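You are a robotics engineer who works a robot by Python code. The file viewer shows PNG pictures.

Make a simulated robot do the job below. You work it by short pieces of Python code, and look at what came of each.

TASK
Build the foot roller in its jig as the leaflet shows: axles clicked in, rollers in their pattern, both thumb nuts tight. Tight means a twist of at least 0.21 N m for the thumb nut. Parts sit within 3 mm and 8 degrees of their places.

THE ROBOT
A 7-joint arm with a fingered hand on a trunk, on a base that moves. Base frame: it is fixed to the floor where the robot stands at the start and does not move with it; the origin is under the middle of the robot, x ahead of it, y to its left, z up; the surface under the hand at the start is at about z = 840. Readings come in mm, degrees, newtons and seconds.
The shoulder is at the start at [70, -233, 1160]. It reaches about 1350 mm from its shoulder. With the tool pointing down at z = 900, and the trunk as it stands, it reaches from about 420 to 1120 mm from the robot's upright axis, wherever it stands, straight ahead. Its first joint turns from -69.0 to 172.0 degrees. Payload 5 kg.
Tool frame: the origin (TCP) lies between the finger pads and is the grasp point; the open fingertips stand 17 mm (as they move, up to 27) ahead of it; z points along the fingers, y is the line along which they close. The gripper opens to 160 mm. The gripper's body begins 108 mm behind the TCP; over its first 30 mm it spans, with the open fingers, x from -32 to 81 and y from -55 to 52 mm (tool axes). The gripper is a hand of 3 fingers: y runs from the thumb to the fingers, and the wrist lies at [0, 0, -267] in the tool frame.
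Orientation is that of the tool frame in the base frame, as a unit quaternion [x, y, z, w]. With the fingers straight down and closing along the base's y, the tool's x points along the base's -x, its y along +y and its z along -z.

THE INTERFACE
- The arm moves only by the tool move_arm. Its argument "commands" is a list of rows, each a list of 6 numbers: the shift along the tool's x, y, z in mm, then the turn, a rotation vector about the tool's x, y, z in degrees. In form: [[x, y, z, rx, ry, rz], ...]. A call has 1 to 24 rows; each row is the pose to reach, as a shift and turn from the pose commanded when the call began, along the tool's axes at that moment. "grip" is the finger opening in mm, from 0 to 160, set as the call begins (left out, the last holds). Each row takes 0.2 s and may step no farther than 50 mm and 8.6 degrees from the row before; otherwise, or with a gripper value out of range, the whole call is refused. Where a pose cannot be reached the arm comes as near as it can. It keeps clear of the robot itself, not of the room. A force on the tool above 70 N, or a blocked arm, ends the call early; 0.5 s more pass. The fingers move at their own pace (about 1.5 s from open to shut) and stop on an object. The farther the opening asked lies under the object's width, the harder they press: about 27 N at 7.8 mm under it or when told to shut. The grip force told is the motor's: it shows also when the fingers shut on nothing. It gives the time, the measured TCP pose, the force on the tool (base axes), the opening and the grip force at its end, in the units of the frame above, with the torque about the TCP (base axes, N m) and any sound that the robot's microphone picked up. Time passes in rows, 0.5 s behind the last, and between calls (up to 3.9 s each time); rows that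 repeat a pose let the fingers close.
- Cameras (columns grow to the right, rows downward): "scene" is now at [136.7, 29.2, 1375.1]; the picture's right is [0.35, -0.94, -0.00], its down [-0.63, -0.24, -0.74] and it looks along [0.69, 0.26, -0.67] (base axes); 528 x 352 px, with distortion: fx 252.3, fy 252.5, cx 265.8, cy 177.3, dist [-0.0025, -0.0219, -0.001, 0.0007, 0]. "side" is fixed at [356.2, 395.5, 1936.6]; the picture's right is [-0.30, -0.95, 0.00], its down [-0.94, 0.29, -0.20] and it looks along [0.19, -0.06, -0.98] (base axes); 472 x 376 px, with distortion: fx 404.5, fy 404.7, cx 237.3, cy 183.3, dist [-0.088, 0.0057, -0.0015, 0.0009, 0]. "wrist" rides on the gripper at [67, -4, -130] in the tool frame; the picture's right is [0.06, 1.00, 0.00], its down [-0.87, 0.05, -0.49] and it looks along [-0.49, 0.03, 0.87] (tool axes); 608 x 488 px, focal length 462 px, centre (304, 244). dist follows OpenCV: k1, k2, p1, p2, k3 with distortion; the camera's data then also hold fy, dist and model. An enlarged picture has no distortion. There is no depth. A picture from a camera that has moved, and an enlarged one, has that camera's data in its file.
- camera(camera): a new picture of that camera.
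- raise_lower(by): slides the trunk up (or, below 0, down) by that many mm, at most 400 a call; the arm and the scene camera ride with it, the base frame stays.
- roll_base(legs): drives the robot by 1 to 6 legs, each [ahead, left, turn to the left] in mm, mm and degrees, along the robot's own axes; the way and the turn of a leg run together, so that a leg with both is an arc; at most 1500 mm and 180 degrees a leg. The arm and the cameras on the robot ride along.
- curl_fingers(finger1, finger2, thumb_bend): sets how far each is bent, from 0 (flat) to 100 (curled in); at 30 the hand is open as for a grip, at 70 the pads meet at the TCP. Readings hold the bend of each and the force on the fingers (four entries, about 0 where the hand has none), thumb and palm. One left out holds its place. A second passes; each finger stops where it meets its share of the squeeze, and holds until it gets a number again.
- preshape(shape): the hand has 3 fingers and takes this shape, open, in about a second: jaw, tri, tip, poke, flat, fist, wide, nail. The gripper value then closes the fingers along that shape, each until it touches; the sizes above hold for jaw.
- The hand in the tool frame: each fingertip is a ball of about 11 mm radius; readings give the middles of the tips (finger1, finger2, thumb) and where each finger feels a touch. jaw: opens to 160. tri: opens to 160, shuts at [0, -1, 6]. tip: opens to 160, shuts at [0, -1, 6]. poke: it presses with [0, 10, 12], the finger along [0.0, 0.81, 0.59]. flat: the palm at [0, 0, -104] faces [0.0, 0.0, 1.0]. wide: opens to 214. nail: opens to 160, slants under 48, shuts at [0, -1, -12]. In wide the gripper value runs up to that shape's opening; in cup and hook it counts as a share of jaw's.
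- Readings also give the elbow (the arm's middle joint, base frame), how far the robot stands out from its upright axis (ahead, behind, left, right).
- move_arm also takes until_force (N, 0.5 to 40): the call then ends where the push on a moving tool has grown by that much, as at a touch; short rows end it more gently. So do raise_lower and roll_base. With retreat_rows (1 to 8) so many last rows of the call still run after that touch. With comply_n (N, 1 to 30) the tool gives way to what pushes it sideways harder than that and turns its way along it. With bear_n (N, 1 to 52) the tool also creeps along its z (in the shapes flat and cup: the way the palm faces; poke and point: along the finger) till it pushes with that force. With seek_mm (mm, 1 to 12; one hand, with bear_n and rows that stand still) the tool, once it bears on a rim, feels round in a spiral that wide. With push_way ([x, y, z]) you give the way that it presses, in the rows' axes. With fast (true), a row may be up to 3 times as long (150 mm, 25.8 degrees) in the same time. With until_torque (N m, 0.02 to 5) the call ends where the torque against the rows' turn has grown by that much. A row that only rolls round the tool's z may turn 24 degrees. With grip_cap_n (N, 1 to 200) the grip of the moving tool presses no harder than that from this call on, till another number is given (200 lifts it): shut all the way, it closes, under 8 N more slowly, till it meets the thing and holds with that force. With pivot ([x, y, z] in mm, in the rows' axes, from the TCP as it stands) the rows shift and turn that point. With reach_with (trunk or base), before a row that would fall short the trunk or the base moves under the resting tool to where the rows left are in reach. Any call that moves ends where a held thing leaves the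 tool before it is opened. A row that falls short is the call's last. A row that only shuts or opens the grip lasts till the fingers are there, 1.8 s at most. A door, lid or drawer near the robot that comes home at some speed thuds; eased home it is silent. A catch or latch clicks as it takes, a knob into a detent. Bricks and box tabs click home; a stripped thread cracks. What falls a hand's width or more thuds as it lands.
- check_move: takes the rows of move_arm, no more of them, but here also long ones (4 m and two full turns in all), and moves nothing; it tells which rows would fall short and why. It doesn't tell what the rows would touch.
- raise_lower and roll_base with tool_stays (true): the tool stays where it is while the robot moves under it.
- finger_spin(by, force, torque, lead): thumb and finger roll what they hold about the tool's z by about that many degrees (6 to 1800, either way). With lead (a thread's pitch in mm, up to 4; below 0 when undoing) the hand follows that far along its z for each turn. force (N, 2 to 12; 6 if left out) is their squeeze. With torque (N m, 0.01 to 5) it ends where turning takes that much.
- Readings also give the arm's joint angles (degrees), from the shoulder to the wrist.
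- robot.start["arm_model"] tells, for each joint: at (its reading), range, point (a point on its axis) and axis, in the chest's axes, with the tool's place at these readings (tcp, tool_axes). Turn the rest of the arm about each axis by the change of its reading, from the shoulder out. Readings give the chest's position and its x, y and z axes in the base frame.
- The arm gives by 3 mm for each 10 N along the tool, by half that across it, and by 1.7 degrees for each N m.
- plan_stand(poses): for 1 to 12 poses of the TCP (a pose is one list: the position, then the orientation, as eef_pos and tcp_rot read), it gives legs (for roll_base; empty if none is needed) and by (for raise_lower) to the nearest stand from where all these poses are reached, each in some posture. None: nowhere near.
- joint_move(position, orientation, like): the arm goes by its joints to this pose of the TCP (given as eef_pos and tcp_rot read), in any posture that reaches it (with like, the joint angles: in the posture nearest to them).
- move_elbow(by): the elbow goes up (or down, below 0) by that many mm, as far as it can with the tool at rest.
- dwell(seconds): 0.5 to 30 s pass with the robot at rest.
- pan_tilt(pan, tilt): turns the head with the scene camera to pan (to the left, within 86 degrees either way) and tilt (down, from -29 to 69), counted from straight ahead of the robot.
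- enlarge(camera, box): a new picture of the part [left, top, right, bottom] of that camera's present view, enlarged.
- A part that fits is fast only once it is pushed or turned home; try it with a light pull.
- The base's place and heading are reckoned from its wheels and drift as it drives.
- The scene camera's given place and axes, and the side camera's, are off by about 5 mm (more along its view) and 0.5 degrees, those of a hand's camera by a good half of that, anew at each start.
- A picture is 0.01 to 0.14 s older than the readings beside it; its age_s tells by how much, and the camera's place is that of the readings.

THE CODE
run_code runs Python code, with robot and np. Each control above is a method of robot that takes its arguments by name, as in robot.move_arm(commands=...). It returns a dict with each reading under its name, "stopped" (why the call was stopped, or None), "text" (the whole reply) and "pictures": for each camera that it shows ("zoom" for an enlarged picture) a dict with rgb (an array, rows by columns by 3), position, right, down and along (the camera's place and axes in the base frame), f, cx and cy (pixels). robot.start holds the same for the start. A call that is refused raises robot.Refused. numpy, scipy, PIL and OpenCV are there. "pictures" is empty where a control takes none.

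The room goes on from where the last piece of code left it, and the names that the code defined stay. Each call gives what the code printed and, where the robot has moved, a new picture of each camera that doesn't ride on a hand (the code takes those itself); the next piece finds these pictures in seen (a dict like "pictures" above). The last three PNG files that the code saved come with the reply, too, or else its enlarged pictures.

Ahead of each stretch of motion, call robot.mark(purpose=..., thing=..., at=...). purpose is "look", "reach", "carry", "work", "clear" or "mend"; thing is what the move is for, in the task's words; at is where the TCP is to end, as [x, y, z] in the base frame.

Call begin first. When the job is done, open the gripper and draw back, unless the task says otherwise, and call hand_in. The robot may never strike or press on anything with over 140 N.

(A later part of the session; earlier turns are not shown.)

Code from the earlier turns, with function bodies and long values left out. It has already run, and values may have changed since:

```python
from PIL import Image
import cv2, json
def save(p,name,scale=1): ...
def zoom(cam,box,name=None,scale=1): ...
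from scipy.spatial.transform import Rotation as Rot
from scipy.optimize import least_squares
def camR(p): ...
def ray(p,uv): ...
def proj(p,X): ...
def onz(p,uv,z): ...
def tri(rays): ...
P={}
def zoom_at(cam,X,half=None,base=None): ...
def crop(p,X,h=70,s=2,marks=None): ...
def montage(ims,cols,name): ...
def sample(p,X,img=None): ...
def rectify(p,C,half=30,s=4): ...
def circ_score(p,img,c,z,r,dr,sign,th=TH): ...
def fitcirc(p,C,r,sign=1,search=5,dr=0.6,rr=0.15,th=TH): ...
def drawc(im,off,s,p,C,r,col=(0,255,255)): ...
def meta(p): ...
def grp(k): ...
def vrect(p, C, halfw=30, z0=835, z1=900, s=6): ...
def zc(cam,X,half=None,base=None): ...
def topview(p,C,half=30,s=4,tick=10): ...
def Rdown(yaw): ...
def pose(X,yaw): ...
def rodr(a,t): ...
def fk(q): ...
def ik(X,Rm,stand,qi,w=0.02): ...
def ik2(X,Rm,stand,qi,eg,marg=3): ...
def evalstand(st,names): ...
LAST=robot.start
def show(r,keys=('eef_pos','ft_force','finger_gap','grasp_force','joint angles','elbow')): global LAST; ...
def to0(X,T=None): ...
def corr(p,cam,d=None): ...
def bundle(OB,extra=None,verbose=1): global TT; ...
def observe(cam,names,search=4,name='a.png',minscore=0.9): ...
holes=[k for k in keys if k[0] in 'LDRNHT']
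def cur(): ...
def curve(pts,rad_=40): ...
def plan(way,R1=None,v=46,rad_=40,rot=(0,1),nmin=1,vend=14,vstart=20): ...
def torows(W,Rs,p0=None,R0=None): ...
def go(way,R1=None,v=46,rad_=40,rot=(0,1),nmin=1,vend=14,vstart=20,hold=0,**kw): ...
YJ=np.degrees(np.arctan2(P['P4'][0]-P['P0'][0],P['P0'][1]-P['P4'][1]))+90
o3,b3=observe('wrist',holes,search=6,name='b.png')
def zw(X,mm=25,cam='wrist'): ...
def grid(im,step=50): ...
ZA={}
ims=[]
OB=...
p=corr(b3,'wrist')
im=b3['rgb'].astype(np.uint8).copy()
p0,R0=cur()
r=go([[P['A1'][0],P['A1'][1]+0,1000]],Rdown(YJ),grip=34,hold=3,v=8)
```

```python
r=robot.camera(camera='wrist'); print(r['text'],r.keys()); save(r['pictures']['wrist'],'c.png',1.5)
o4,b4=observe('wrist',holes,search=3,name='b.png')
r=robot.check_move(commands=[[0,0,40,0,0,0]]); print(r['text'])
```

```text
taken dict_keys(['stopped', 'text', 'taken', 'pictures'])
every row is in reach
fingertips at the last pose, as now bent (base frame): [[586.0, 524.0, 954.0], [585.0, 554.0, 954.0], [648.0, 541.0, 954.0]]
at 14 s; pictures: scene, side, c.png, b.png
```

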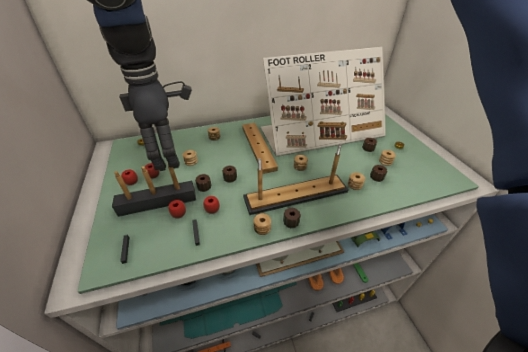

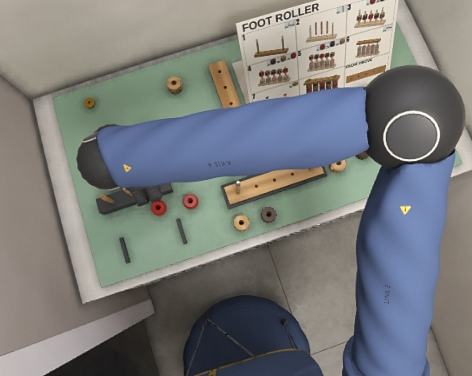

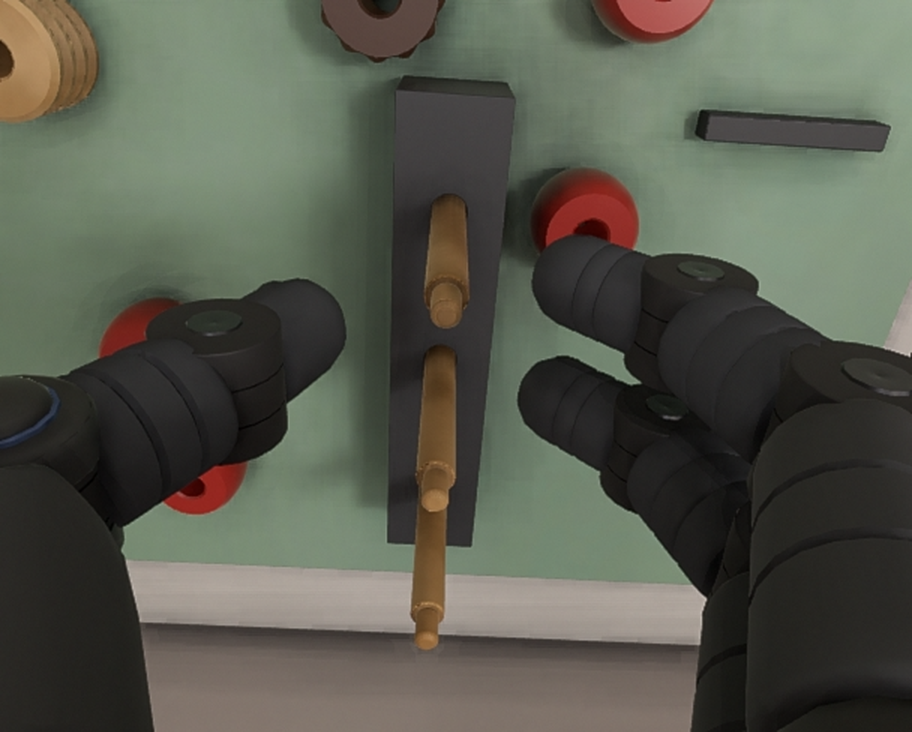

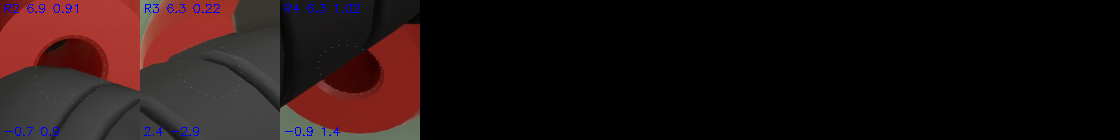

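```python
RJ=Rdown(YJ)
def tcp_for(X,R,off): return np.array(X)-R.apply(off)
def tips(r=None):
    r=r or LAST; print('   tips',r['fingertips'],'ff',r['finger forces'],'tq',r['wrist_torque'])
def stay(n=1,**kw): return show(robot.move_arm(commands=[[0]*6]*n,**kw))
G=tcp_for([P['A1'][0],P['A1'][1],915],RJ,[0,3.5,0])
robot.mark(purpose='reach',thing='axle',at=G.tolist())
r=go([G],RJ,v=30,vend=8); tips(); print(G)
r=stay(1,grip=0,grip_cap_n=15); tips()
save(robot.camera(camera='wrist')['pictures']['wrist'],'c.png',1.5)
```

```text
t=15.9 stop: None | rpy [ 0.08  0.08 91.13] | eef_pos=[616.5, 539.9, 915.4] ft_force=[0.2, -0.3, -0.6] finger_gap=32.4 grasp_force=0.1 joint angles=[125.0, 10.2, -120.2, 109.8, -57.1, 24.8, 6.0] elbow=[483.6, 170.9, 1464.5]
    {"joints allow a turn about the tool's z of": [170.0, -190.0]}
   tips [[15.6, 26.5, 6.0], [-14.6, 27.4, 6.1], [-0.5, -29.2, 4.9]] ff [0.0, 0.0, 0.1, 0.1, 0.1, 0.0] tq [0.0, -0.01, 0.04]
[617.36 540.94 915.  ]
t=17.6 stop: None | rpy [ 0.08  0.08 91.13] | eef_pos=[615.8, 539.9, 914.3] ft_force=[3.4, -0.2, -0.9] finger_gap=0.6 grasp_force=9.7 joint angles=[125.0, 10.2, -120.2, 109.7, -57.1, 24.8, 6.0] elbow=[484.3, 167.1, 1466.3]
    {'mean force': [0.75, -0.32, 0.0], 'touch': [None, [-7.4, 6.5, 6.1], [-2.5, -1.9, 5.2]], "joints allow a turn about the tool's z of": [170.0, -190.0]}
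   tips [[14.4, 6.9, 4.4], [-14.9, 11.5, 5.9], [0.0, -12.3, 4.6]] ff [0.0, 3.7, 0.0, 0.0, 7.4, 0.1] tq [-0.02, -0.04, -0.03]
at 18 s; pictures: scene, side, c.png
```

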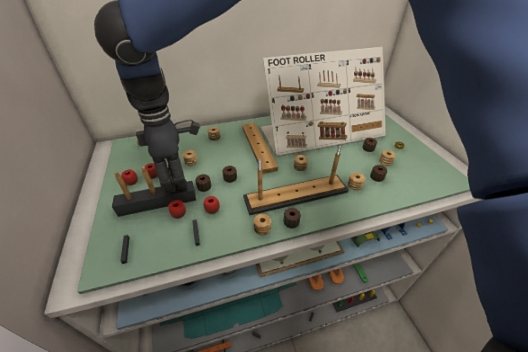

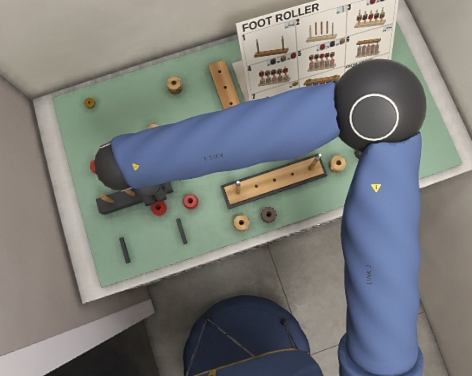

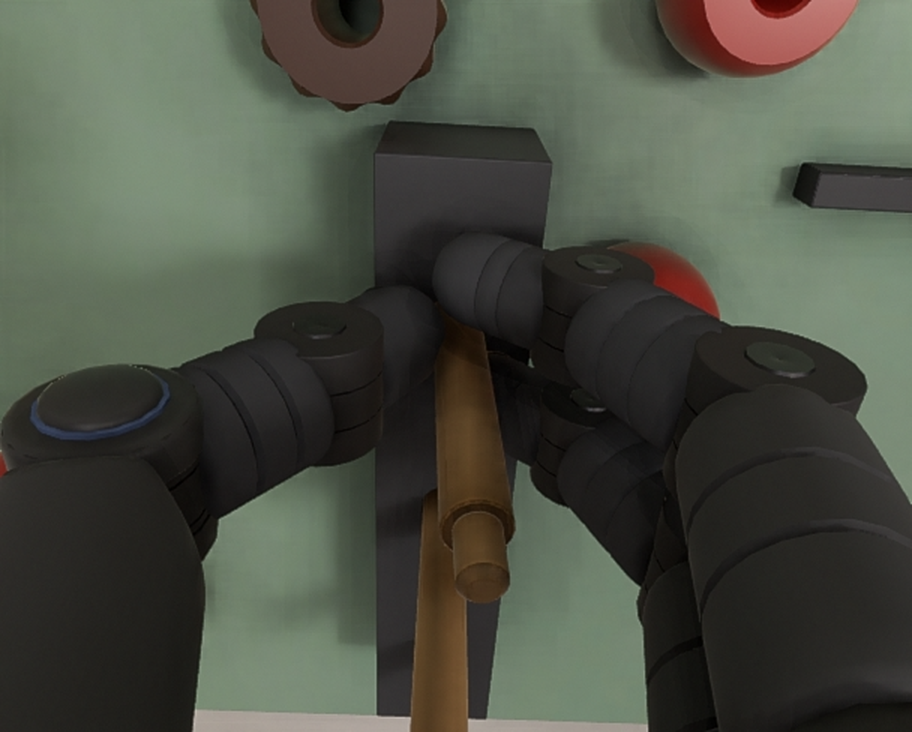

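```python
p=zoom('wrist',[250,300,390,412]); pc=corr(p,'wrist'); im=grid(p['rgb']); drawc(im,(0,0),1,pc,P['A1'],2.5); drawc(im,(0,0),1,pc,P['A1']-[0,0,12],6,(255,0,0))
Image.fromarray(im).save('a.png'); pz=pc
save(zoom('wrist',[220,140,400,284]),'b.png',1.5)
save(zoom('scene',[130,140,210,210]),'c.png',2)
```

```text
at 18 s; pictures: a.png, b.png, c.png
```

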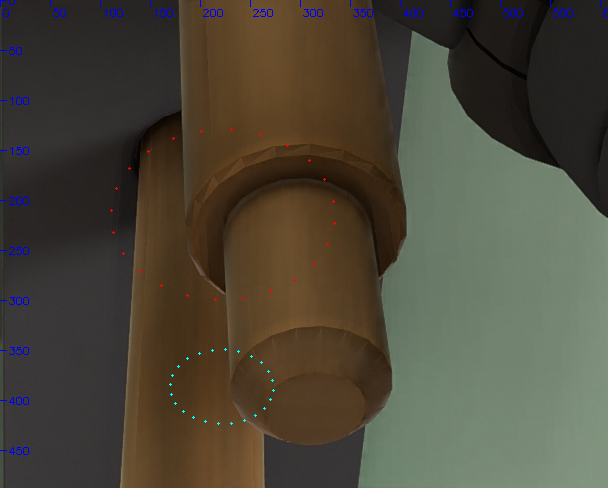

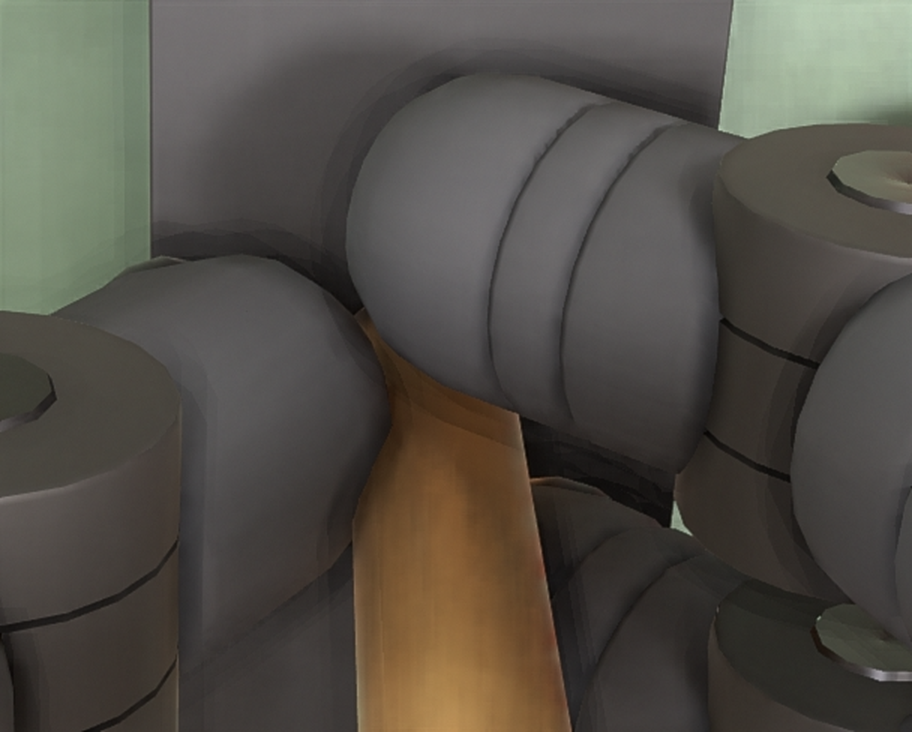

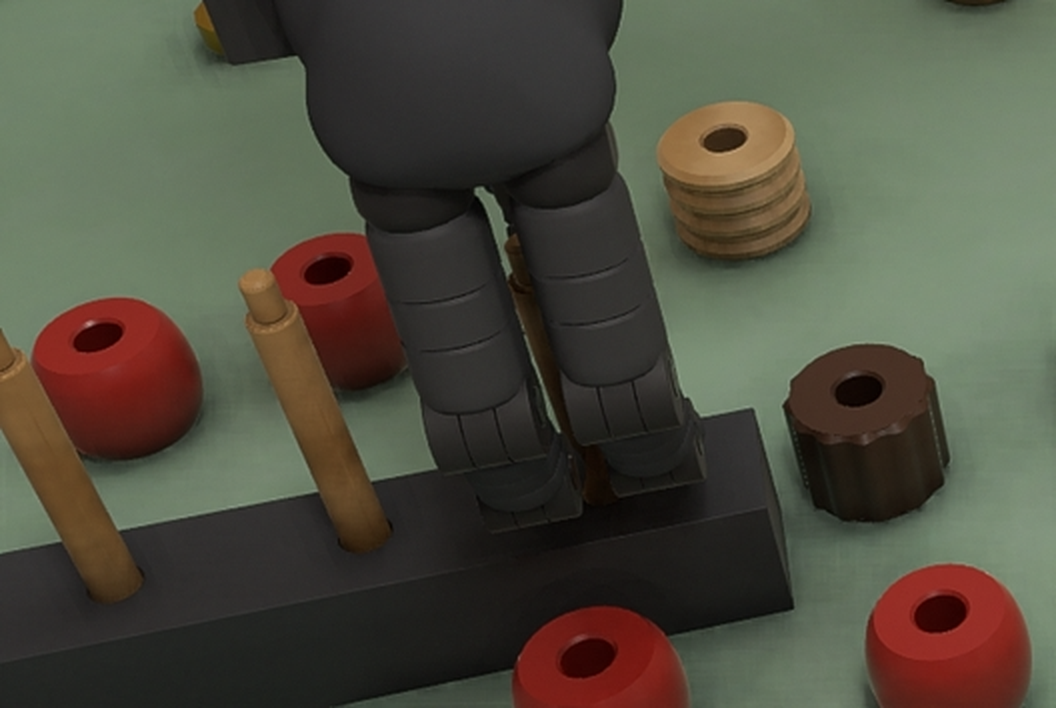

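```python
r=show(robot.move_arm(commands=[[-1.3,-2.5,0,0,0,0]]*4,grip=0,grip_cap_n=25)); tips()
p=zoom('wrist',[250,300,390,412]); pc=corr(p,'wrist'); im=grid(p['rgb']); drawc(im,(0,0),1,pc,P['A1'],2.5); drawc(im,(0,0),1,pc,P['A1']-[0,0,12],6,(255,0,0))
Image.fromarray(im).save('a.png'); pz=pc
save(robot.camera(camera='wrist')['pictures']['wrist'],'c.png',1.5)
```

```text
t=18.7 stop: None | rpy [-0.08  0.24 91.13] | eef_pos=[620.5, 540.8, 913.8] ft_force=[8.3, 0.8, -0.8] finger_gap=0.1 grasp_force=25.6 joint angles=[124.9, 9.9, -120.2, 109.2, -57.2, 24.8, 5.8] elbow=[486.1, 169.1, 1462.8]
    {'mean force': [8.64, 1.12, -0.22], 'touch': [None, [-7.7, 4.9, -2.0], [1.5, -0.3, 3.2]], "joints allow a turn about the tool's z of": [170.0, -190.0]}
   tips [[14.8, 3.2, 2.7], [-15.8, -1.0, 0.4], [-0.4, -6.6, 2.8]] ff [0.0, 6.4, 0.0, 0.1, 18.4, 0.0] tq [-0.08, -0.04, -0.04]
at 19 s; pictures: scene, side, a.png, c.png
```

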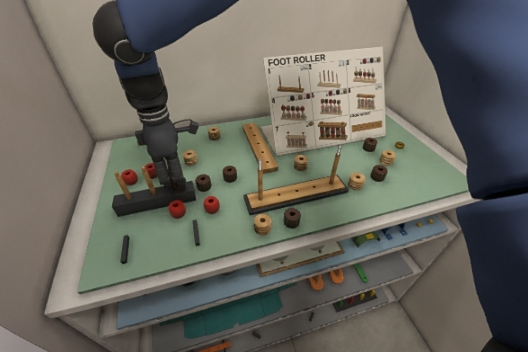

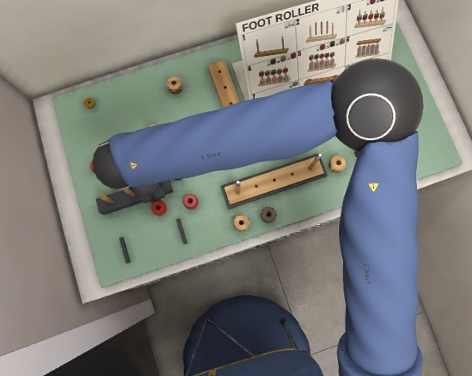

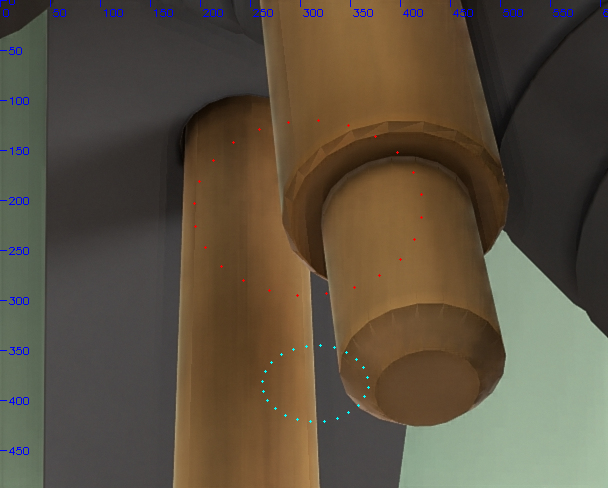

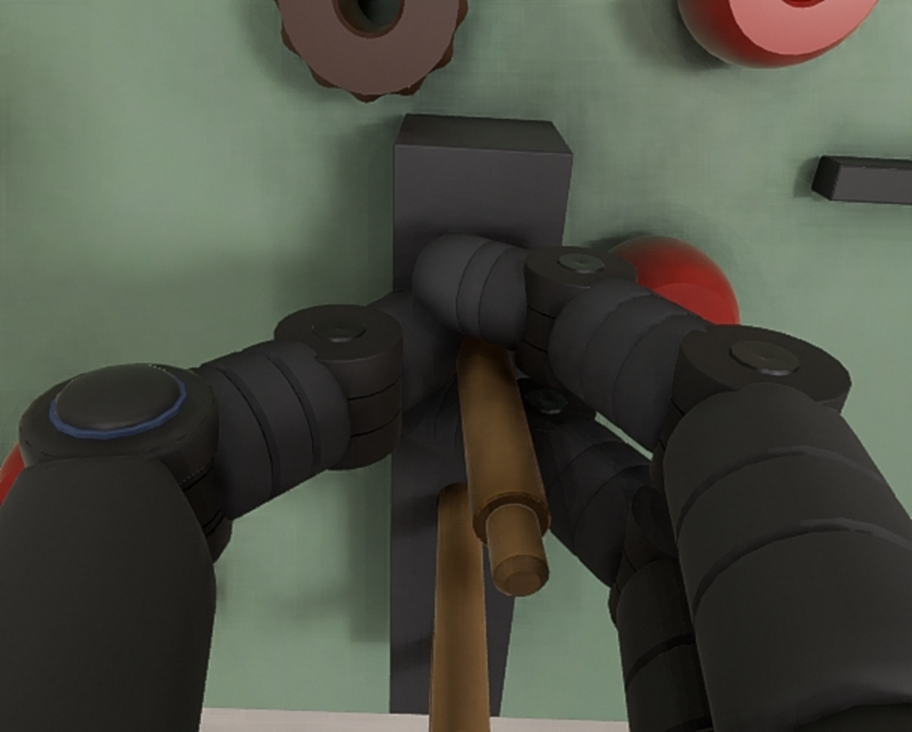

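```python
AOFF=np.array([7.8,1.0,0])
G=tcp_for([P['A1'][0],P['A1'][1],915],RJ,AOFF)
robot.mark(purpose='mend',thing='axle',at=G.tolist())
r=stay(1,grip=28,grip_cap_n=200); tips()
r=go([G],RJ,v=4,nmin=3); tips(); print(G)
p=zoom('wrist',[240,280,380,392]); pc=corr(p,'wrist'); im=grid(p['rgb']); drawc(im,(0,0),1,pc,P['A1'],2.5); drawc(im,(0,0),1,pc,P['A1']-[0,0,12],6,(255,0,0))
Image.fromarray(im).save('a.png'); pz=pc
save(robot.camera(camera='wrist')['pictures']['wrist'],'c.png',1.5)
```

```text
t=21.3 stop: None | rpy [ 0.16  0.16 91.3 ] | eef_pos=[623.2, 542.3, 914.0] ft_force=[-0.1, -1.5, -0.3] finger_gap=29.2 grasp_force=0.0 joint angles=[124.7, 9.8, -120.3, 108.5, -57.3, 25.1, 5.3] elbow=[487.1, 172.1, 1460.8]
    {'mean force': [0.88, -0.01, -0.06], "joints allow a turn about the tool's z of": [170.0, -190.0]}
   tips [[14.1, 25.0, 6.1], [-15.3, 25.8, 6.0], [0.3, -25.0, 5.6]] ff [0.0, 0.0, 0.0, 0.0, 0.0, 0.0] tq [-0.01, 0.03, 0.0]
t=22.3 stop: None | rpy [ 0.08  0.24 91.3 ] | eef_pos=[610.6, 548.9, 915.1] ft_force=[0.0, 0.1, -1.0] finger_gap=28.7 grasp_force=0.0 joint angles=[124.7, 9.5, -119.4, 109.8, -57.5, 24.7, 6.9] elbow=[487.1, 174.7, 1462.3]
    {"joints allow a turn about the tool's z of": [170.0, -190.0]}
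   tips [[14.1, 25.0, 6.1], [-15.3, 25.8, 6.0], [0.3, -25.0, 5.6]] ff [0.0, 0.0, 0.0, 0.0, 0.1, 0.0] tq [0.01, -0.02, 0.01]
[614.68 548.68 915.  ]
at 22 s; pictures: scene, side, a.png, c.png
```

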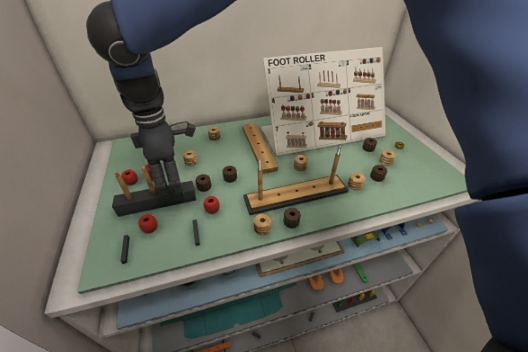

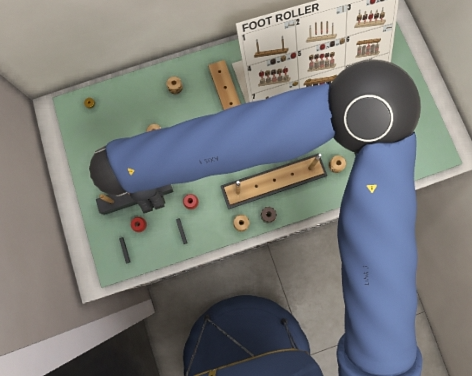

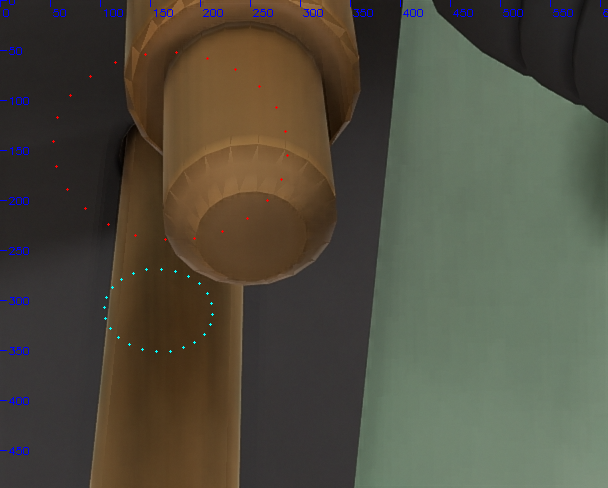

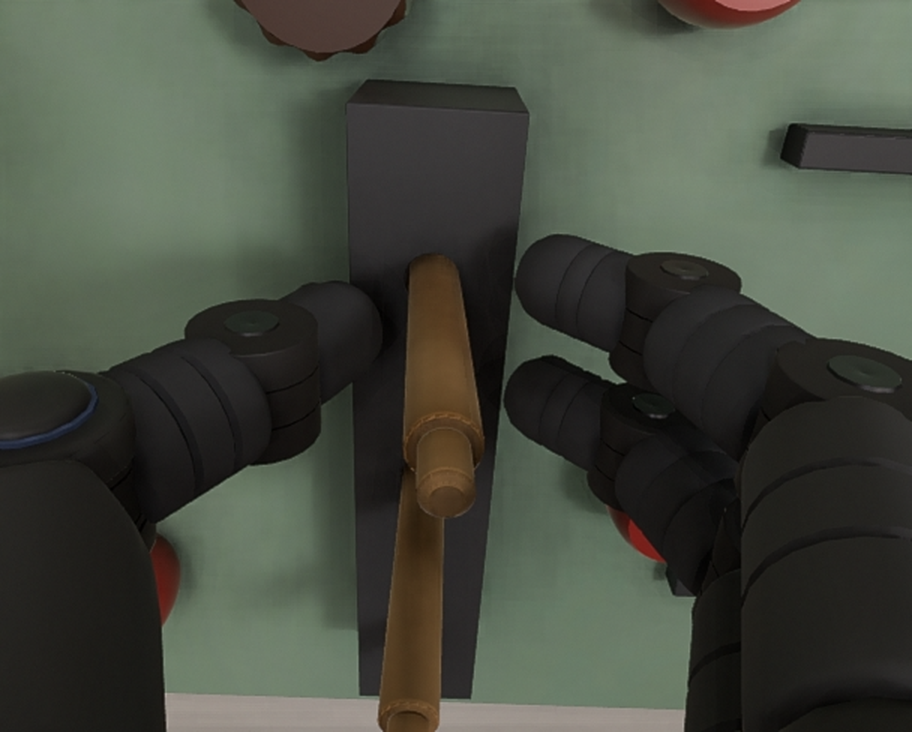

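```python
save(zoom('scene',[100,150,240,250]),'c.png',2)
sdn=corr(robot.camera(camera='side')['pictures']['side'],'side'); scn=corr(robot.camera(camera='scene')['pictures']['scene'],'scene')
print(onz(sdn,(137.5,223.5),885.5),onz(scn,(146.5,219.5),885.5))
save(zoom('side',[80,160,230,280]),'a.png',2)
o5,b5=observe('scene',holes,search=3,name='b.png')
```

```text
[535.42 611.11 885.5 ] [532.63 616.81 885.5 ]
at 22 s; pictures: c.png, a.png, b.png
```

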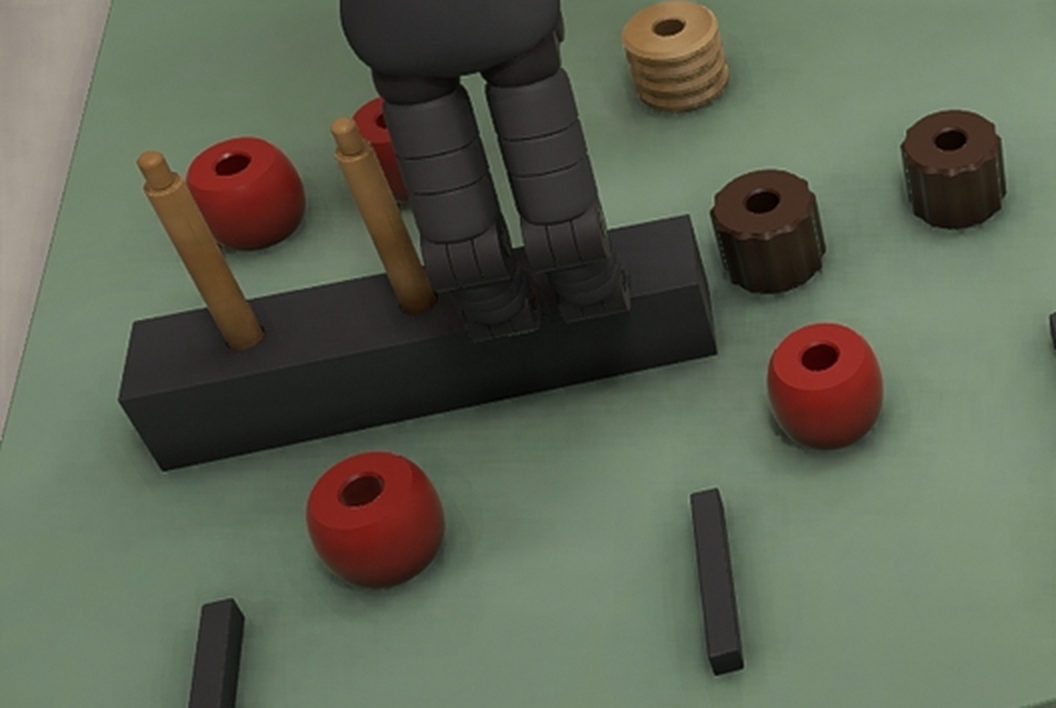

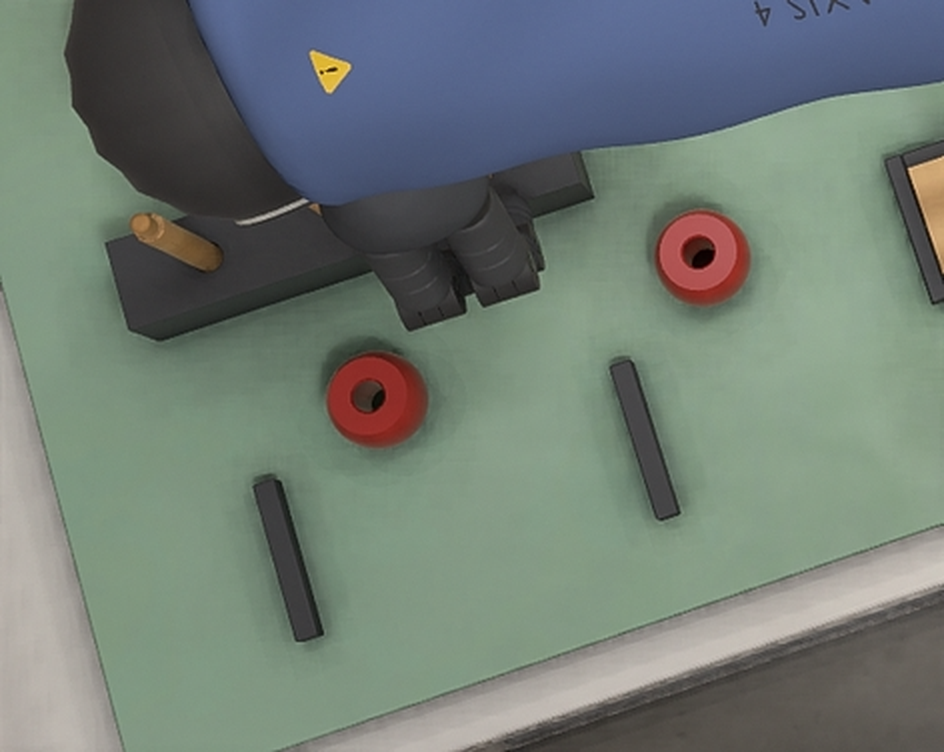

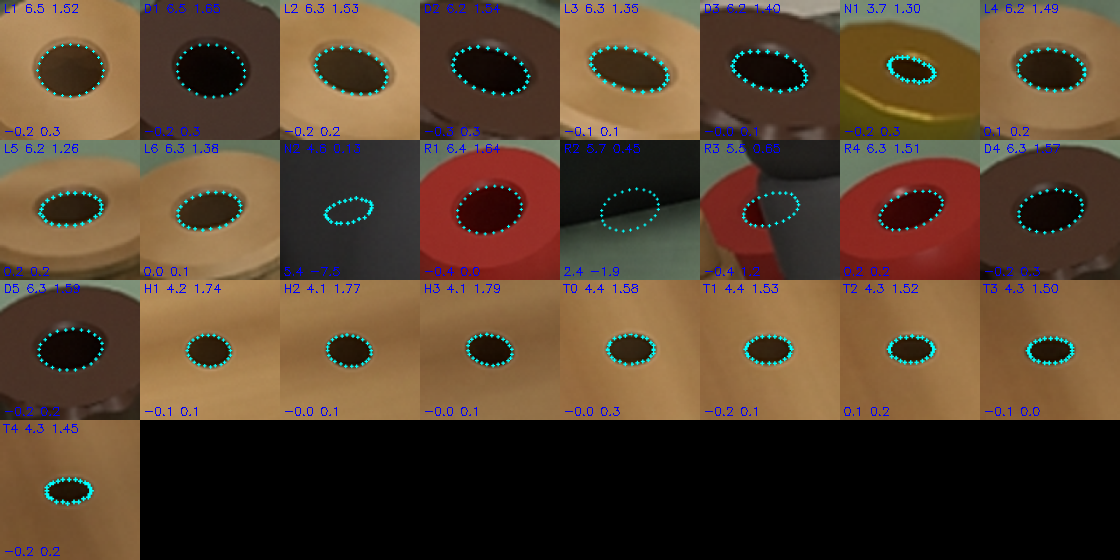

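```python
P['R2']=np.array([533.5,614.5,P['R1'][2]]); OB=[o for o in OB if o[0] not in('R2',)]
r=show(robot.move_arm(commands=[[1.2,-2.8,0,0,0,0]]*2,grip=16)); tips()
r=stay(1,grip=3); tips()
save(robot.camera(camera='wrist')['pictures']['wrist'],'c.png',1.5)
```

```text
t=23.2 stop: None | rpy [ 0.16  0.16 91.3 ] | eef_pos=[613.6, 546.8, 915.0] ft_force=[0.4, -0.3, -0.6] finger_gap=16.8 grasp_force=0.1 joint angles=[124.7, 9.7, -119.5, 109.6, -57.5, 24.8, 6.5] elbow=[485.8, 173.8, 1463.5]
    {"joints allow a turn about the tool's z of": [170.0, -190.0]}
   tips [[14.5, 18.6, 5.7], [-13.9, 19.1, 5.7], [-0.3, -17.5, 3.2]] ff [0.0, 0.1, 0.0, 0.1, 0.0, 0.0] tq [0.04, 0.01, -0.01]
t=24.3 stop: None | rpy [ 0.16  0.16 91.3 ] | eef_pos=[614.1, 547.1, 915.0] ft_force=[1.6, -0.3, -1.1] finger_gap=4.6 grasp_force=27.2 joint angles=[124.7, 9.6, -119.5, 109.5, -57.5, 24.8, 6.5] elbow=[485.7, 175.2, 1464.3]
    {'mean force': [0.31, 0.2, 0.16], 'touch': [[10.4, 5.1, 5.2], None, [5.1, -5.6, 3.4]], "joints allow a turn about the tool's z of": [170.0, -190.0]}
   tips [[15.7, 11.6, 5.0], [-15.7, 4.8, 3.9], [0.4, -13.9, 3.7]] ff [4.5, 0.0, 0.0, 0.0, 6.4, 0.0] tq [0.02, 0.02, 0.02]
at 24 s; pictures: scene, side, c.png
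```

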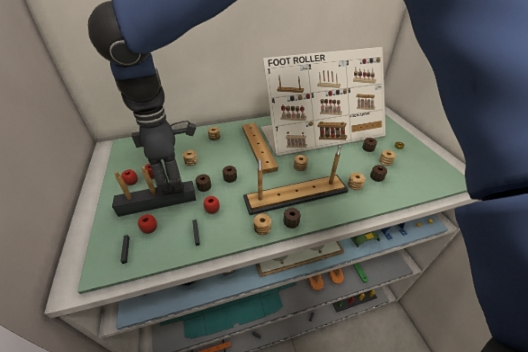

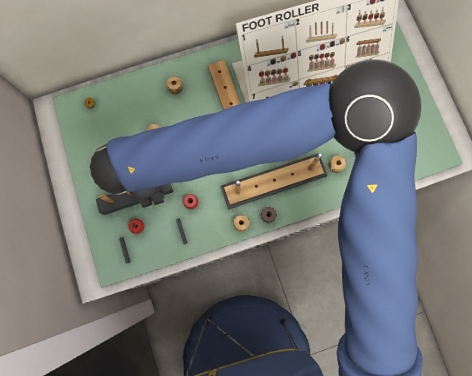

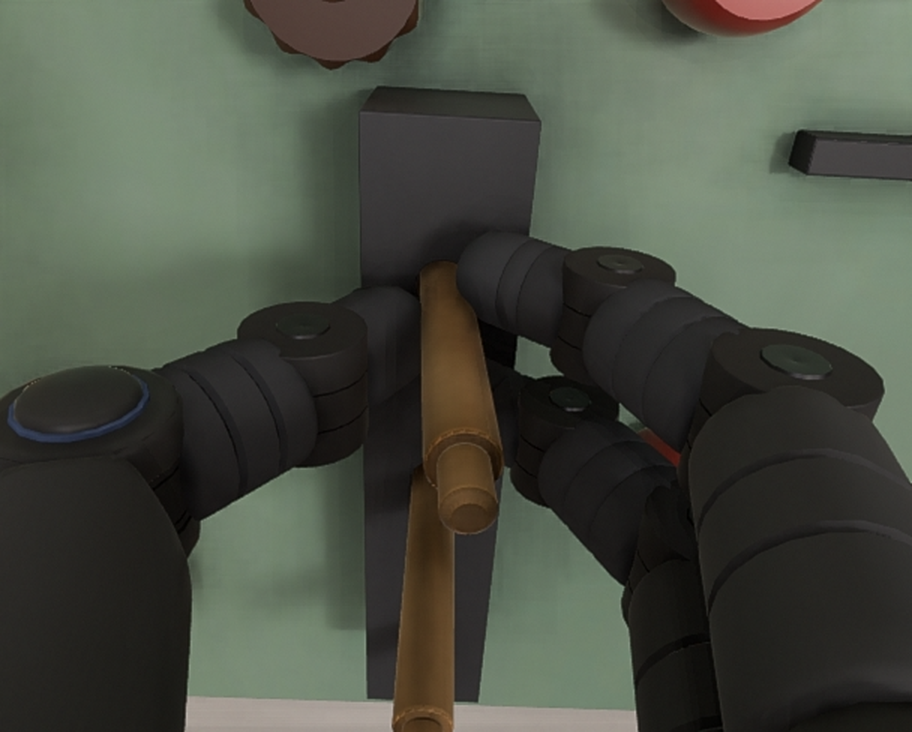

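```python
robot.mark(purpose='carry',thing='axle',at=[542,186,1010])
p0,R0=cur()
r=go([p0+[0,0,65]],v=16,vstart=8); tips()
b=robot.camera(camera='wrist')['pictures']['wrist']; save(b,'c.png',1.5)
save(zoom('scene',[120,110,220,210]),'a.png',2)
```

```text
t=25.7 stop: None | rpy [ 0.08 -0.08 91.13] | eef_pos=[613.6, 547.7, 980.9] ft_force=[0.4, -0.4, 0.3] finger_gap=2.8 grasp_force=26.7 joint angles=[129.1, 10.8, -117.1, 108.6, -59.8, 30.3, 5.2] elbow=[460.8, 162.6, 1498.3]
    {'touch': [[10.2, 5.9, 4.9], None, [1.3, -4.0, 4.8]], "joints allow a turn about the tool's z of": [170.0, -190.0]}
   tips [[15.7, 11.6, 5.0], [-14.9, -0.7, 1.9], [0.3, -10.9, 3.1]] ff [17.7, 0.1, 0.1, 0.0, 22.2, 0.0] tq [0.02, 0.0, 0.0]
at 26 s; pictures: scene, side, c.png, a.png
```

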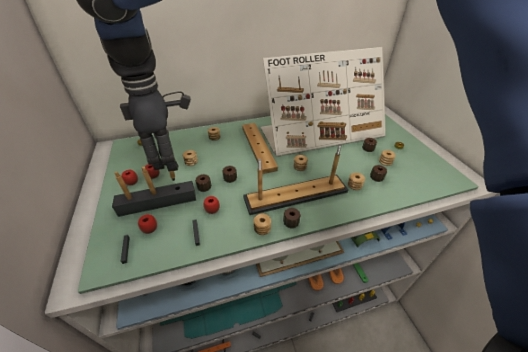

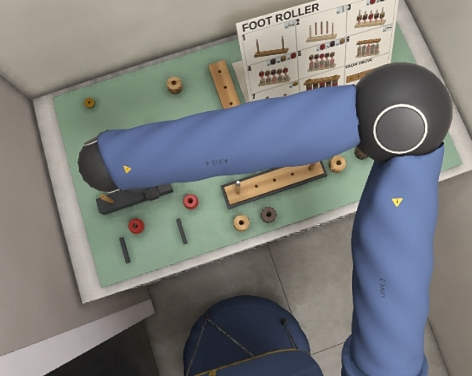

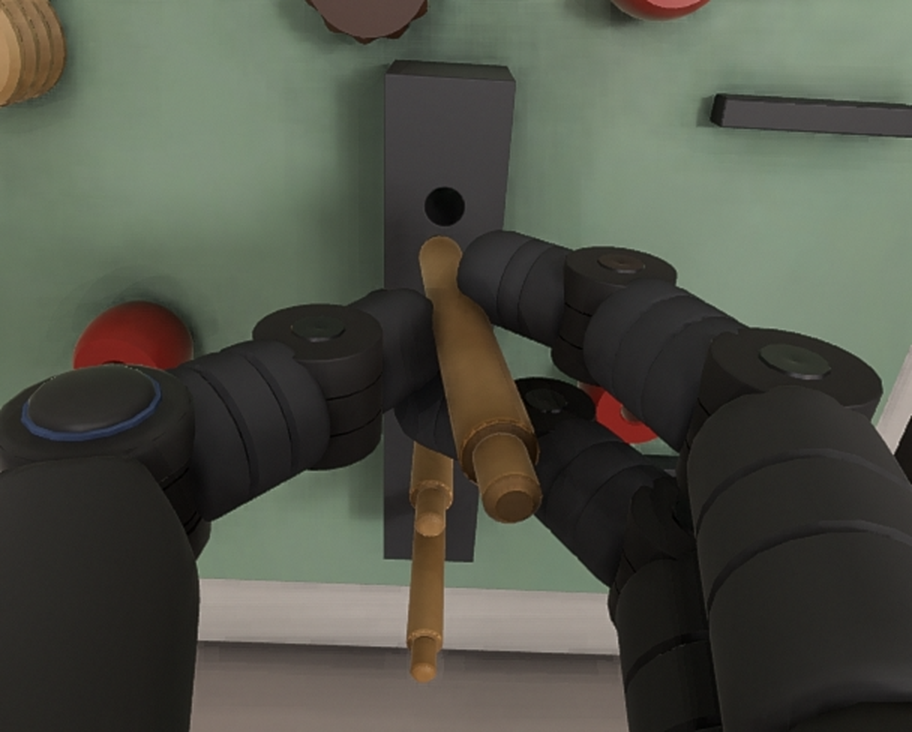

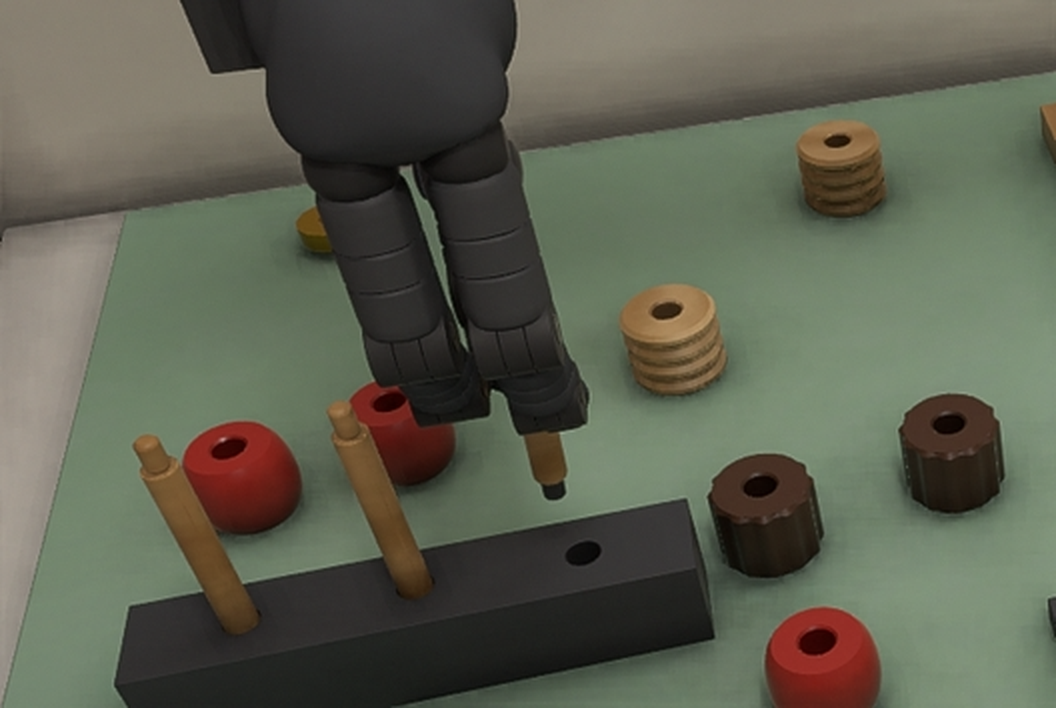

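```python
def frame(u):
    u=u/np.linalg.norm(u); a=np.cross(u,[0,1,0.]); a/=np.linalg.norm(a); return a,np.cross(u,a),u
def ring(C,u,r,n=40):
    a,b,_=frame(u); th=np.linspace(0,2*np.pi,n,endpoint=False); return C+r*(np.outer(np.cos(th),a)+np.outer(np.sin(th),b))
AXP=[(0,2.5),(1.8,3.9),(12,3.9),(12.8,6),(115.2,6),(116,3.9),(128,3.9)]
def axle_world(v,pose_=None):
    p0,R0=pose_ or cur(); top=p0+R0.apply(v[:3]); u=R0.apply([v[3],v[4],1.]); return top,u/np.linalg.norm(u)
def draw_axle(p,top,u,im=None):
    im=grid(p['rgb']) if im is None else im
    for s,r_ in AXP:
        for q in proj(p,ring(top+u*s,u,r_)): cv2.circle(im,(int(q[0]),int(q[1])),1,(0,255,255),-1)
    n=np.cross(u,top-p['position']); n/=np.linalg.norm(n)
    for s in np.arange(14,115,3):
        for sg in(-1,1):
            q=proj(p,top+u*s+sg*6*n); cv2.circle(im,(int(q[0]),int(q[1])),1,(255,0,0),-1)
    return im
v=np.array([9,6,-64.8,-0.02,-0.08]); top,u=axle_world(v)
wt_=corr(zw(top+u*8,14),'wrist'); wb_=corr(zw(top+u*105,16),'wrist'); sb_=corr(zw(top+u*110,20,'scene'),'scene')
montage([draw_axle(p,top,u) for p in(wt_,wb_,sb_)],2,'a.png')
```

```text
at 26 s; pictures: a.png
```

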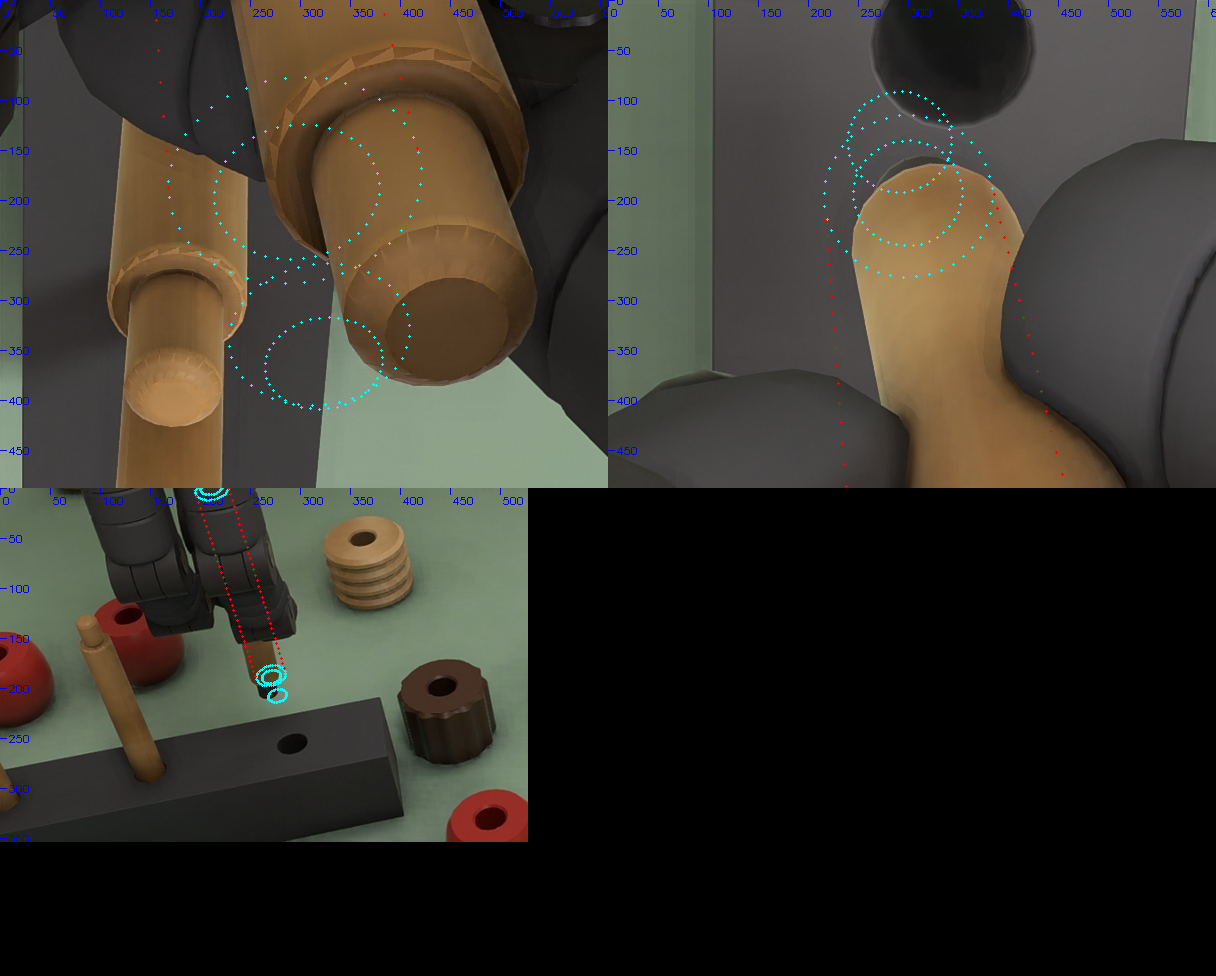

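```python
def fit_axle(obs,ztop,v0,sz=0.7):
    def f(v):
        top,u=axle_world(v); out=[(v[2]-ztop)/sz]
        for p,uv,s,sig,mask in obs:
            X=top+u*s; out+=list(np.array(mask)*(proj(p,X)-uv)*np.linalg.norm(X-p['position'])/p['f']/sig)
        return out
    o=least_squares(f,v0); print('res',o.fun); return o.x
v=fit_axle([(wt_,(447,327),0,.2,(1,1)),(wb_,(333,247),115.2,.2,(1,1)),(sb_,(264,187),115.2,1,(1,.3))],-64.8,v)
top,u=axle_world(v); print(v,'tilt',np.degrees(v[3:]),'at grip',v[:2]+v[3:]*(5-v[2]))
big=draw_axle(sb_,top,u); big=cv2.resize(big[130:250,190:340],(600,480),interpolation=cv2.INTER_CUBIC)
raw=cv2.resize(sb_['rgb'][130:250,190:340].astype(np.uint8),(600,480),interpolation=cv2.INTER_CUBIC)
montage([draw_axle(p,top,u) for p in(wt_,wb_)]+[big,raw],2,'a.png')
```

```text
res [-0.18  0.01 -0.   -0.02 -0.13 -0.53  0.66]
[ 11.43  10.97 -64.93  -0.07  -0.1 ] tilt [-4.03 -5.85] at grip [6.5  3.83]
at 26 s; pictures: a.png
```

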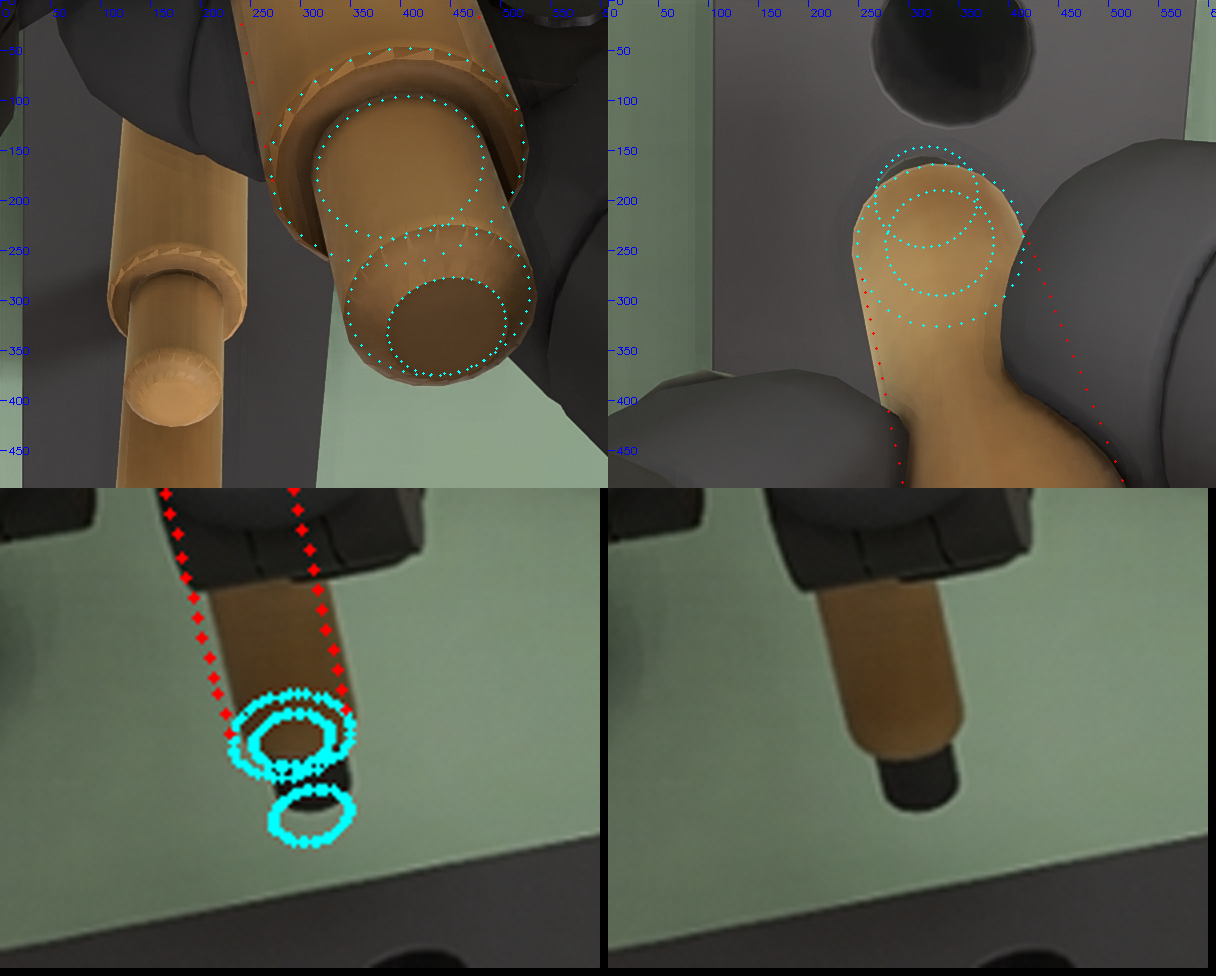

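```python
AXP=[(0,2.5),(1.8,4),(12,4),(12.8,6),(114,6),(114.5,4),(124.5,4)]
v=fit_axle([(wt_,(447,327),0,.2,(1,1)),(wb_,(333,247),114,.2,(1,1)),(sb_,(264,187),114,1,(1,.3))],-64.8,v)
def plumb(v,R=None):
    R=R or RJ; u=R.apply([v[3],v[4],1.]); u/=np.linalg.norm(u); ax=np.cross(u,[0,0,-1.]); return Rot.from_rotvec(ax/np.linalg.norm(ax)*np.arcsin(np.linalg.norm(ax)))*R
def stub(v,s=124.5):
    u=np.array([v[3],v[4],1.]); return v[:3]+u/np.linalg.norm(u)*s
Rp=plumb(v); G=tcp_for(P['H3']+[0,0,22],Rp,stub(v)); print(v,G)
robot.mark(purpose='carry',thing='axle',at=G.tolist())
r=go([[605,500,1075],[G[0]+10,300,1095],[G[0],G[1],1085],G],Rp,rad_=70,rot=(0,.7),vend=10); tips()
b=robot.camera(camera='wrist')['pictures']['wrist']; save(b,'c.png',1.5)
top,u=axle_world(v); print(top,u,top+u*124.5,P['H3'])
wt_=corr(zw(top+u*8,14),'wrist'); wb_=corr(zw(top+u*124,20),'wrist'); sb_=corr(zw(top+u*124,20,'scene'),'scene')
ims=[draw_axle(p,top,u) for p in(wt_,wb_,sb_)]
for im,p in zip(ims[1:],(wb_,sb_)): drawc(im,(0,0),1,p,P['H3'],4.2,(0,255,0))
montage(ims+[sb_['rgb']],2,'a.png')
```

```text
res [-0.11  0.   -0.   -0.01 -0.09 -0.37  0.37]
[ 11.38  10.98 -64.88  -0.07  -0.1 ] [545.92 184.99 950.75]
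t=29.1 stop: None | rpy [ 5.88  3.67 91.24] | eef_pos=[544.2, 184.3, 948.2] ft_force=[-1.4, 0.8, -0.4] finger_gap=2.1 grasp_force=26.9 joint angles=[136.3, 42.0, -132.3, 124.9, -70.7, 26.5, -18.6] elbow=[334.2, -118.4, 1457.2]
    {'touch': [[10.1, 5.9, 5.9], None, [1.9, -3.9, 4.1]], "joints allow a turn about the tool's z of": [190.0, -150.0]}
   tips [[15.7, 11.6, 5.0], [-14.9, -0.7, 1.9], [0.3, -10.9, 3.1]] ff [17.9, 0.0, 0.0, 0.0, 22.3, 0.0] tq [-0.01, 0.02, -0.02]
[ 540.08  177.05 1014.45] [ 0.  0. -1.] [540.1  177.37 889.95] [541.85 177.89 870.52]
at 29 s; pictures: scene, side, c.png, a.png
```

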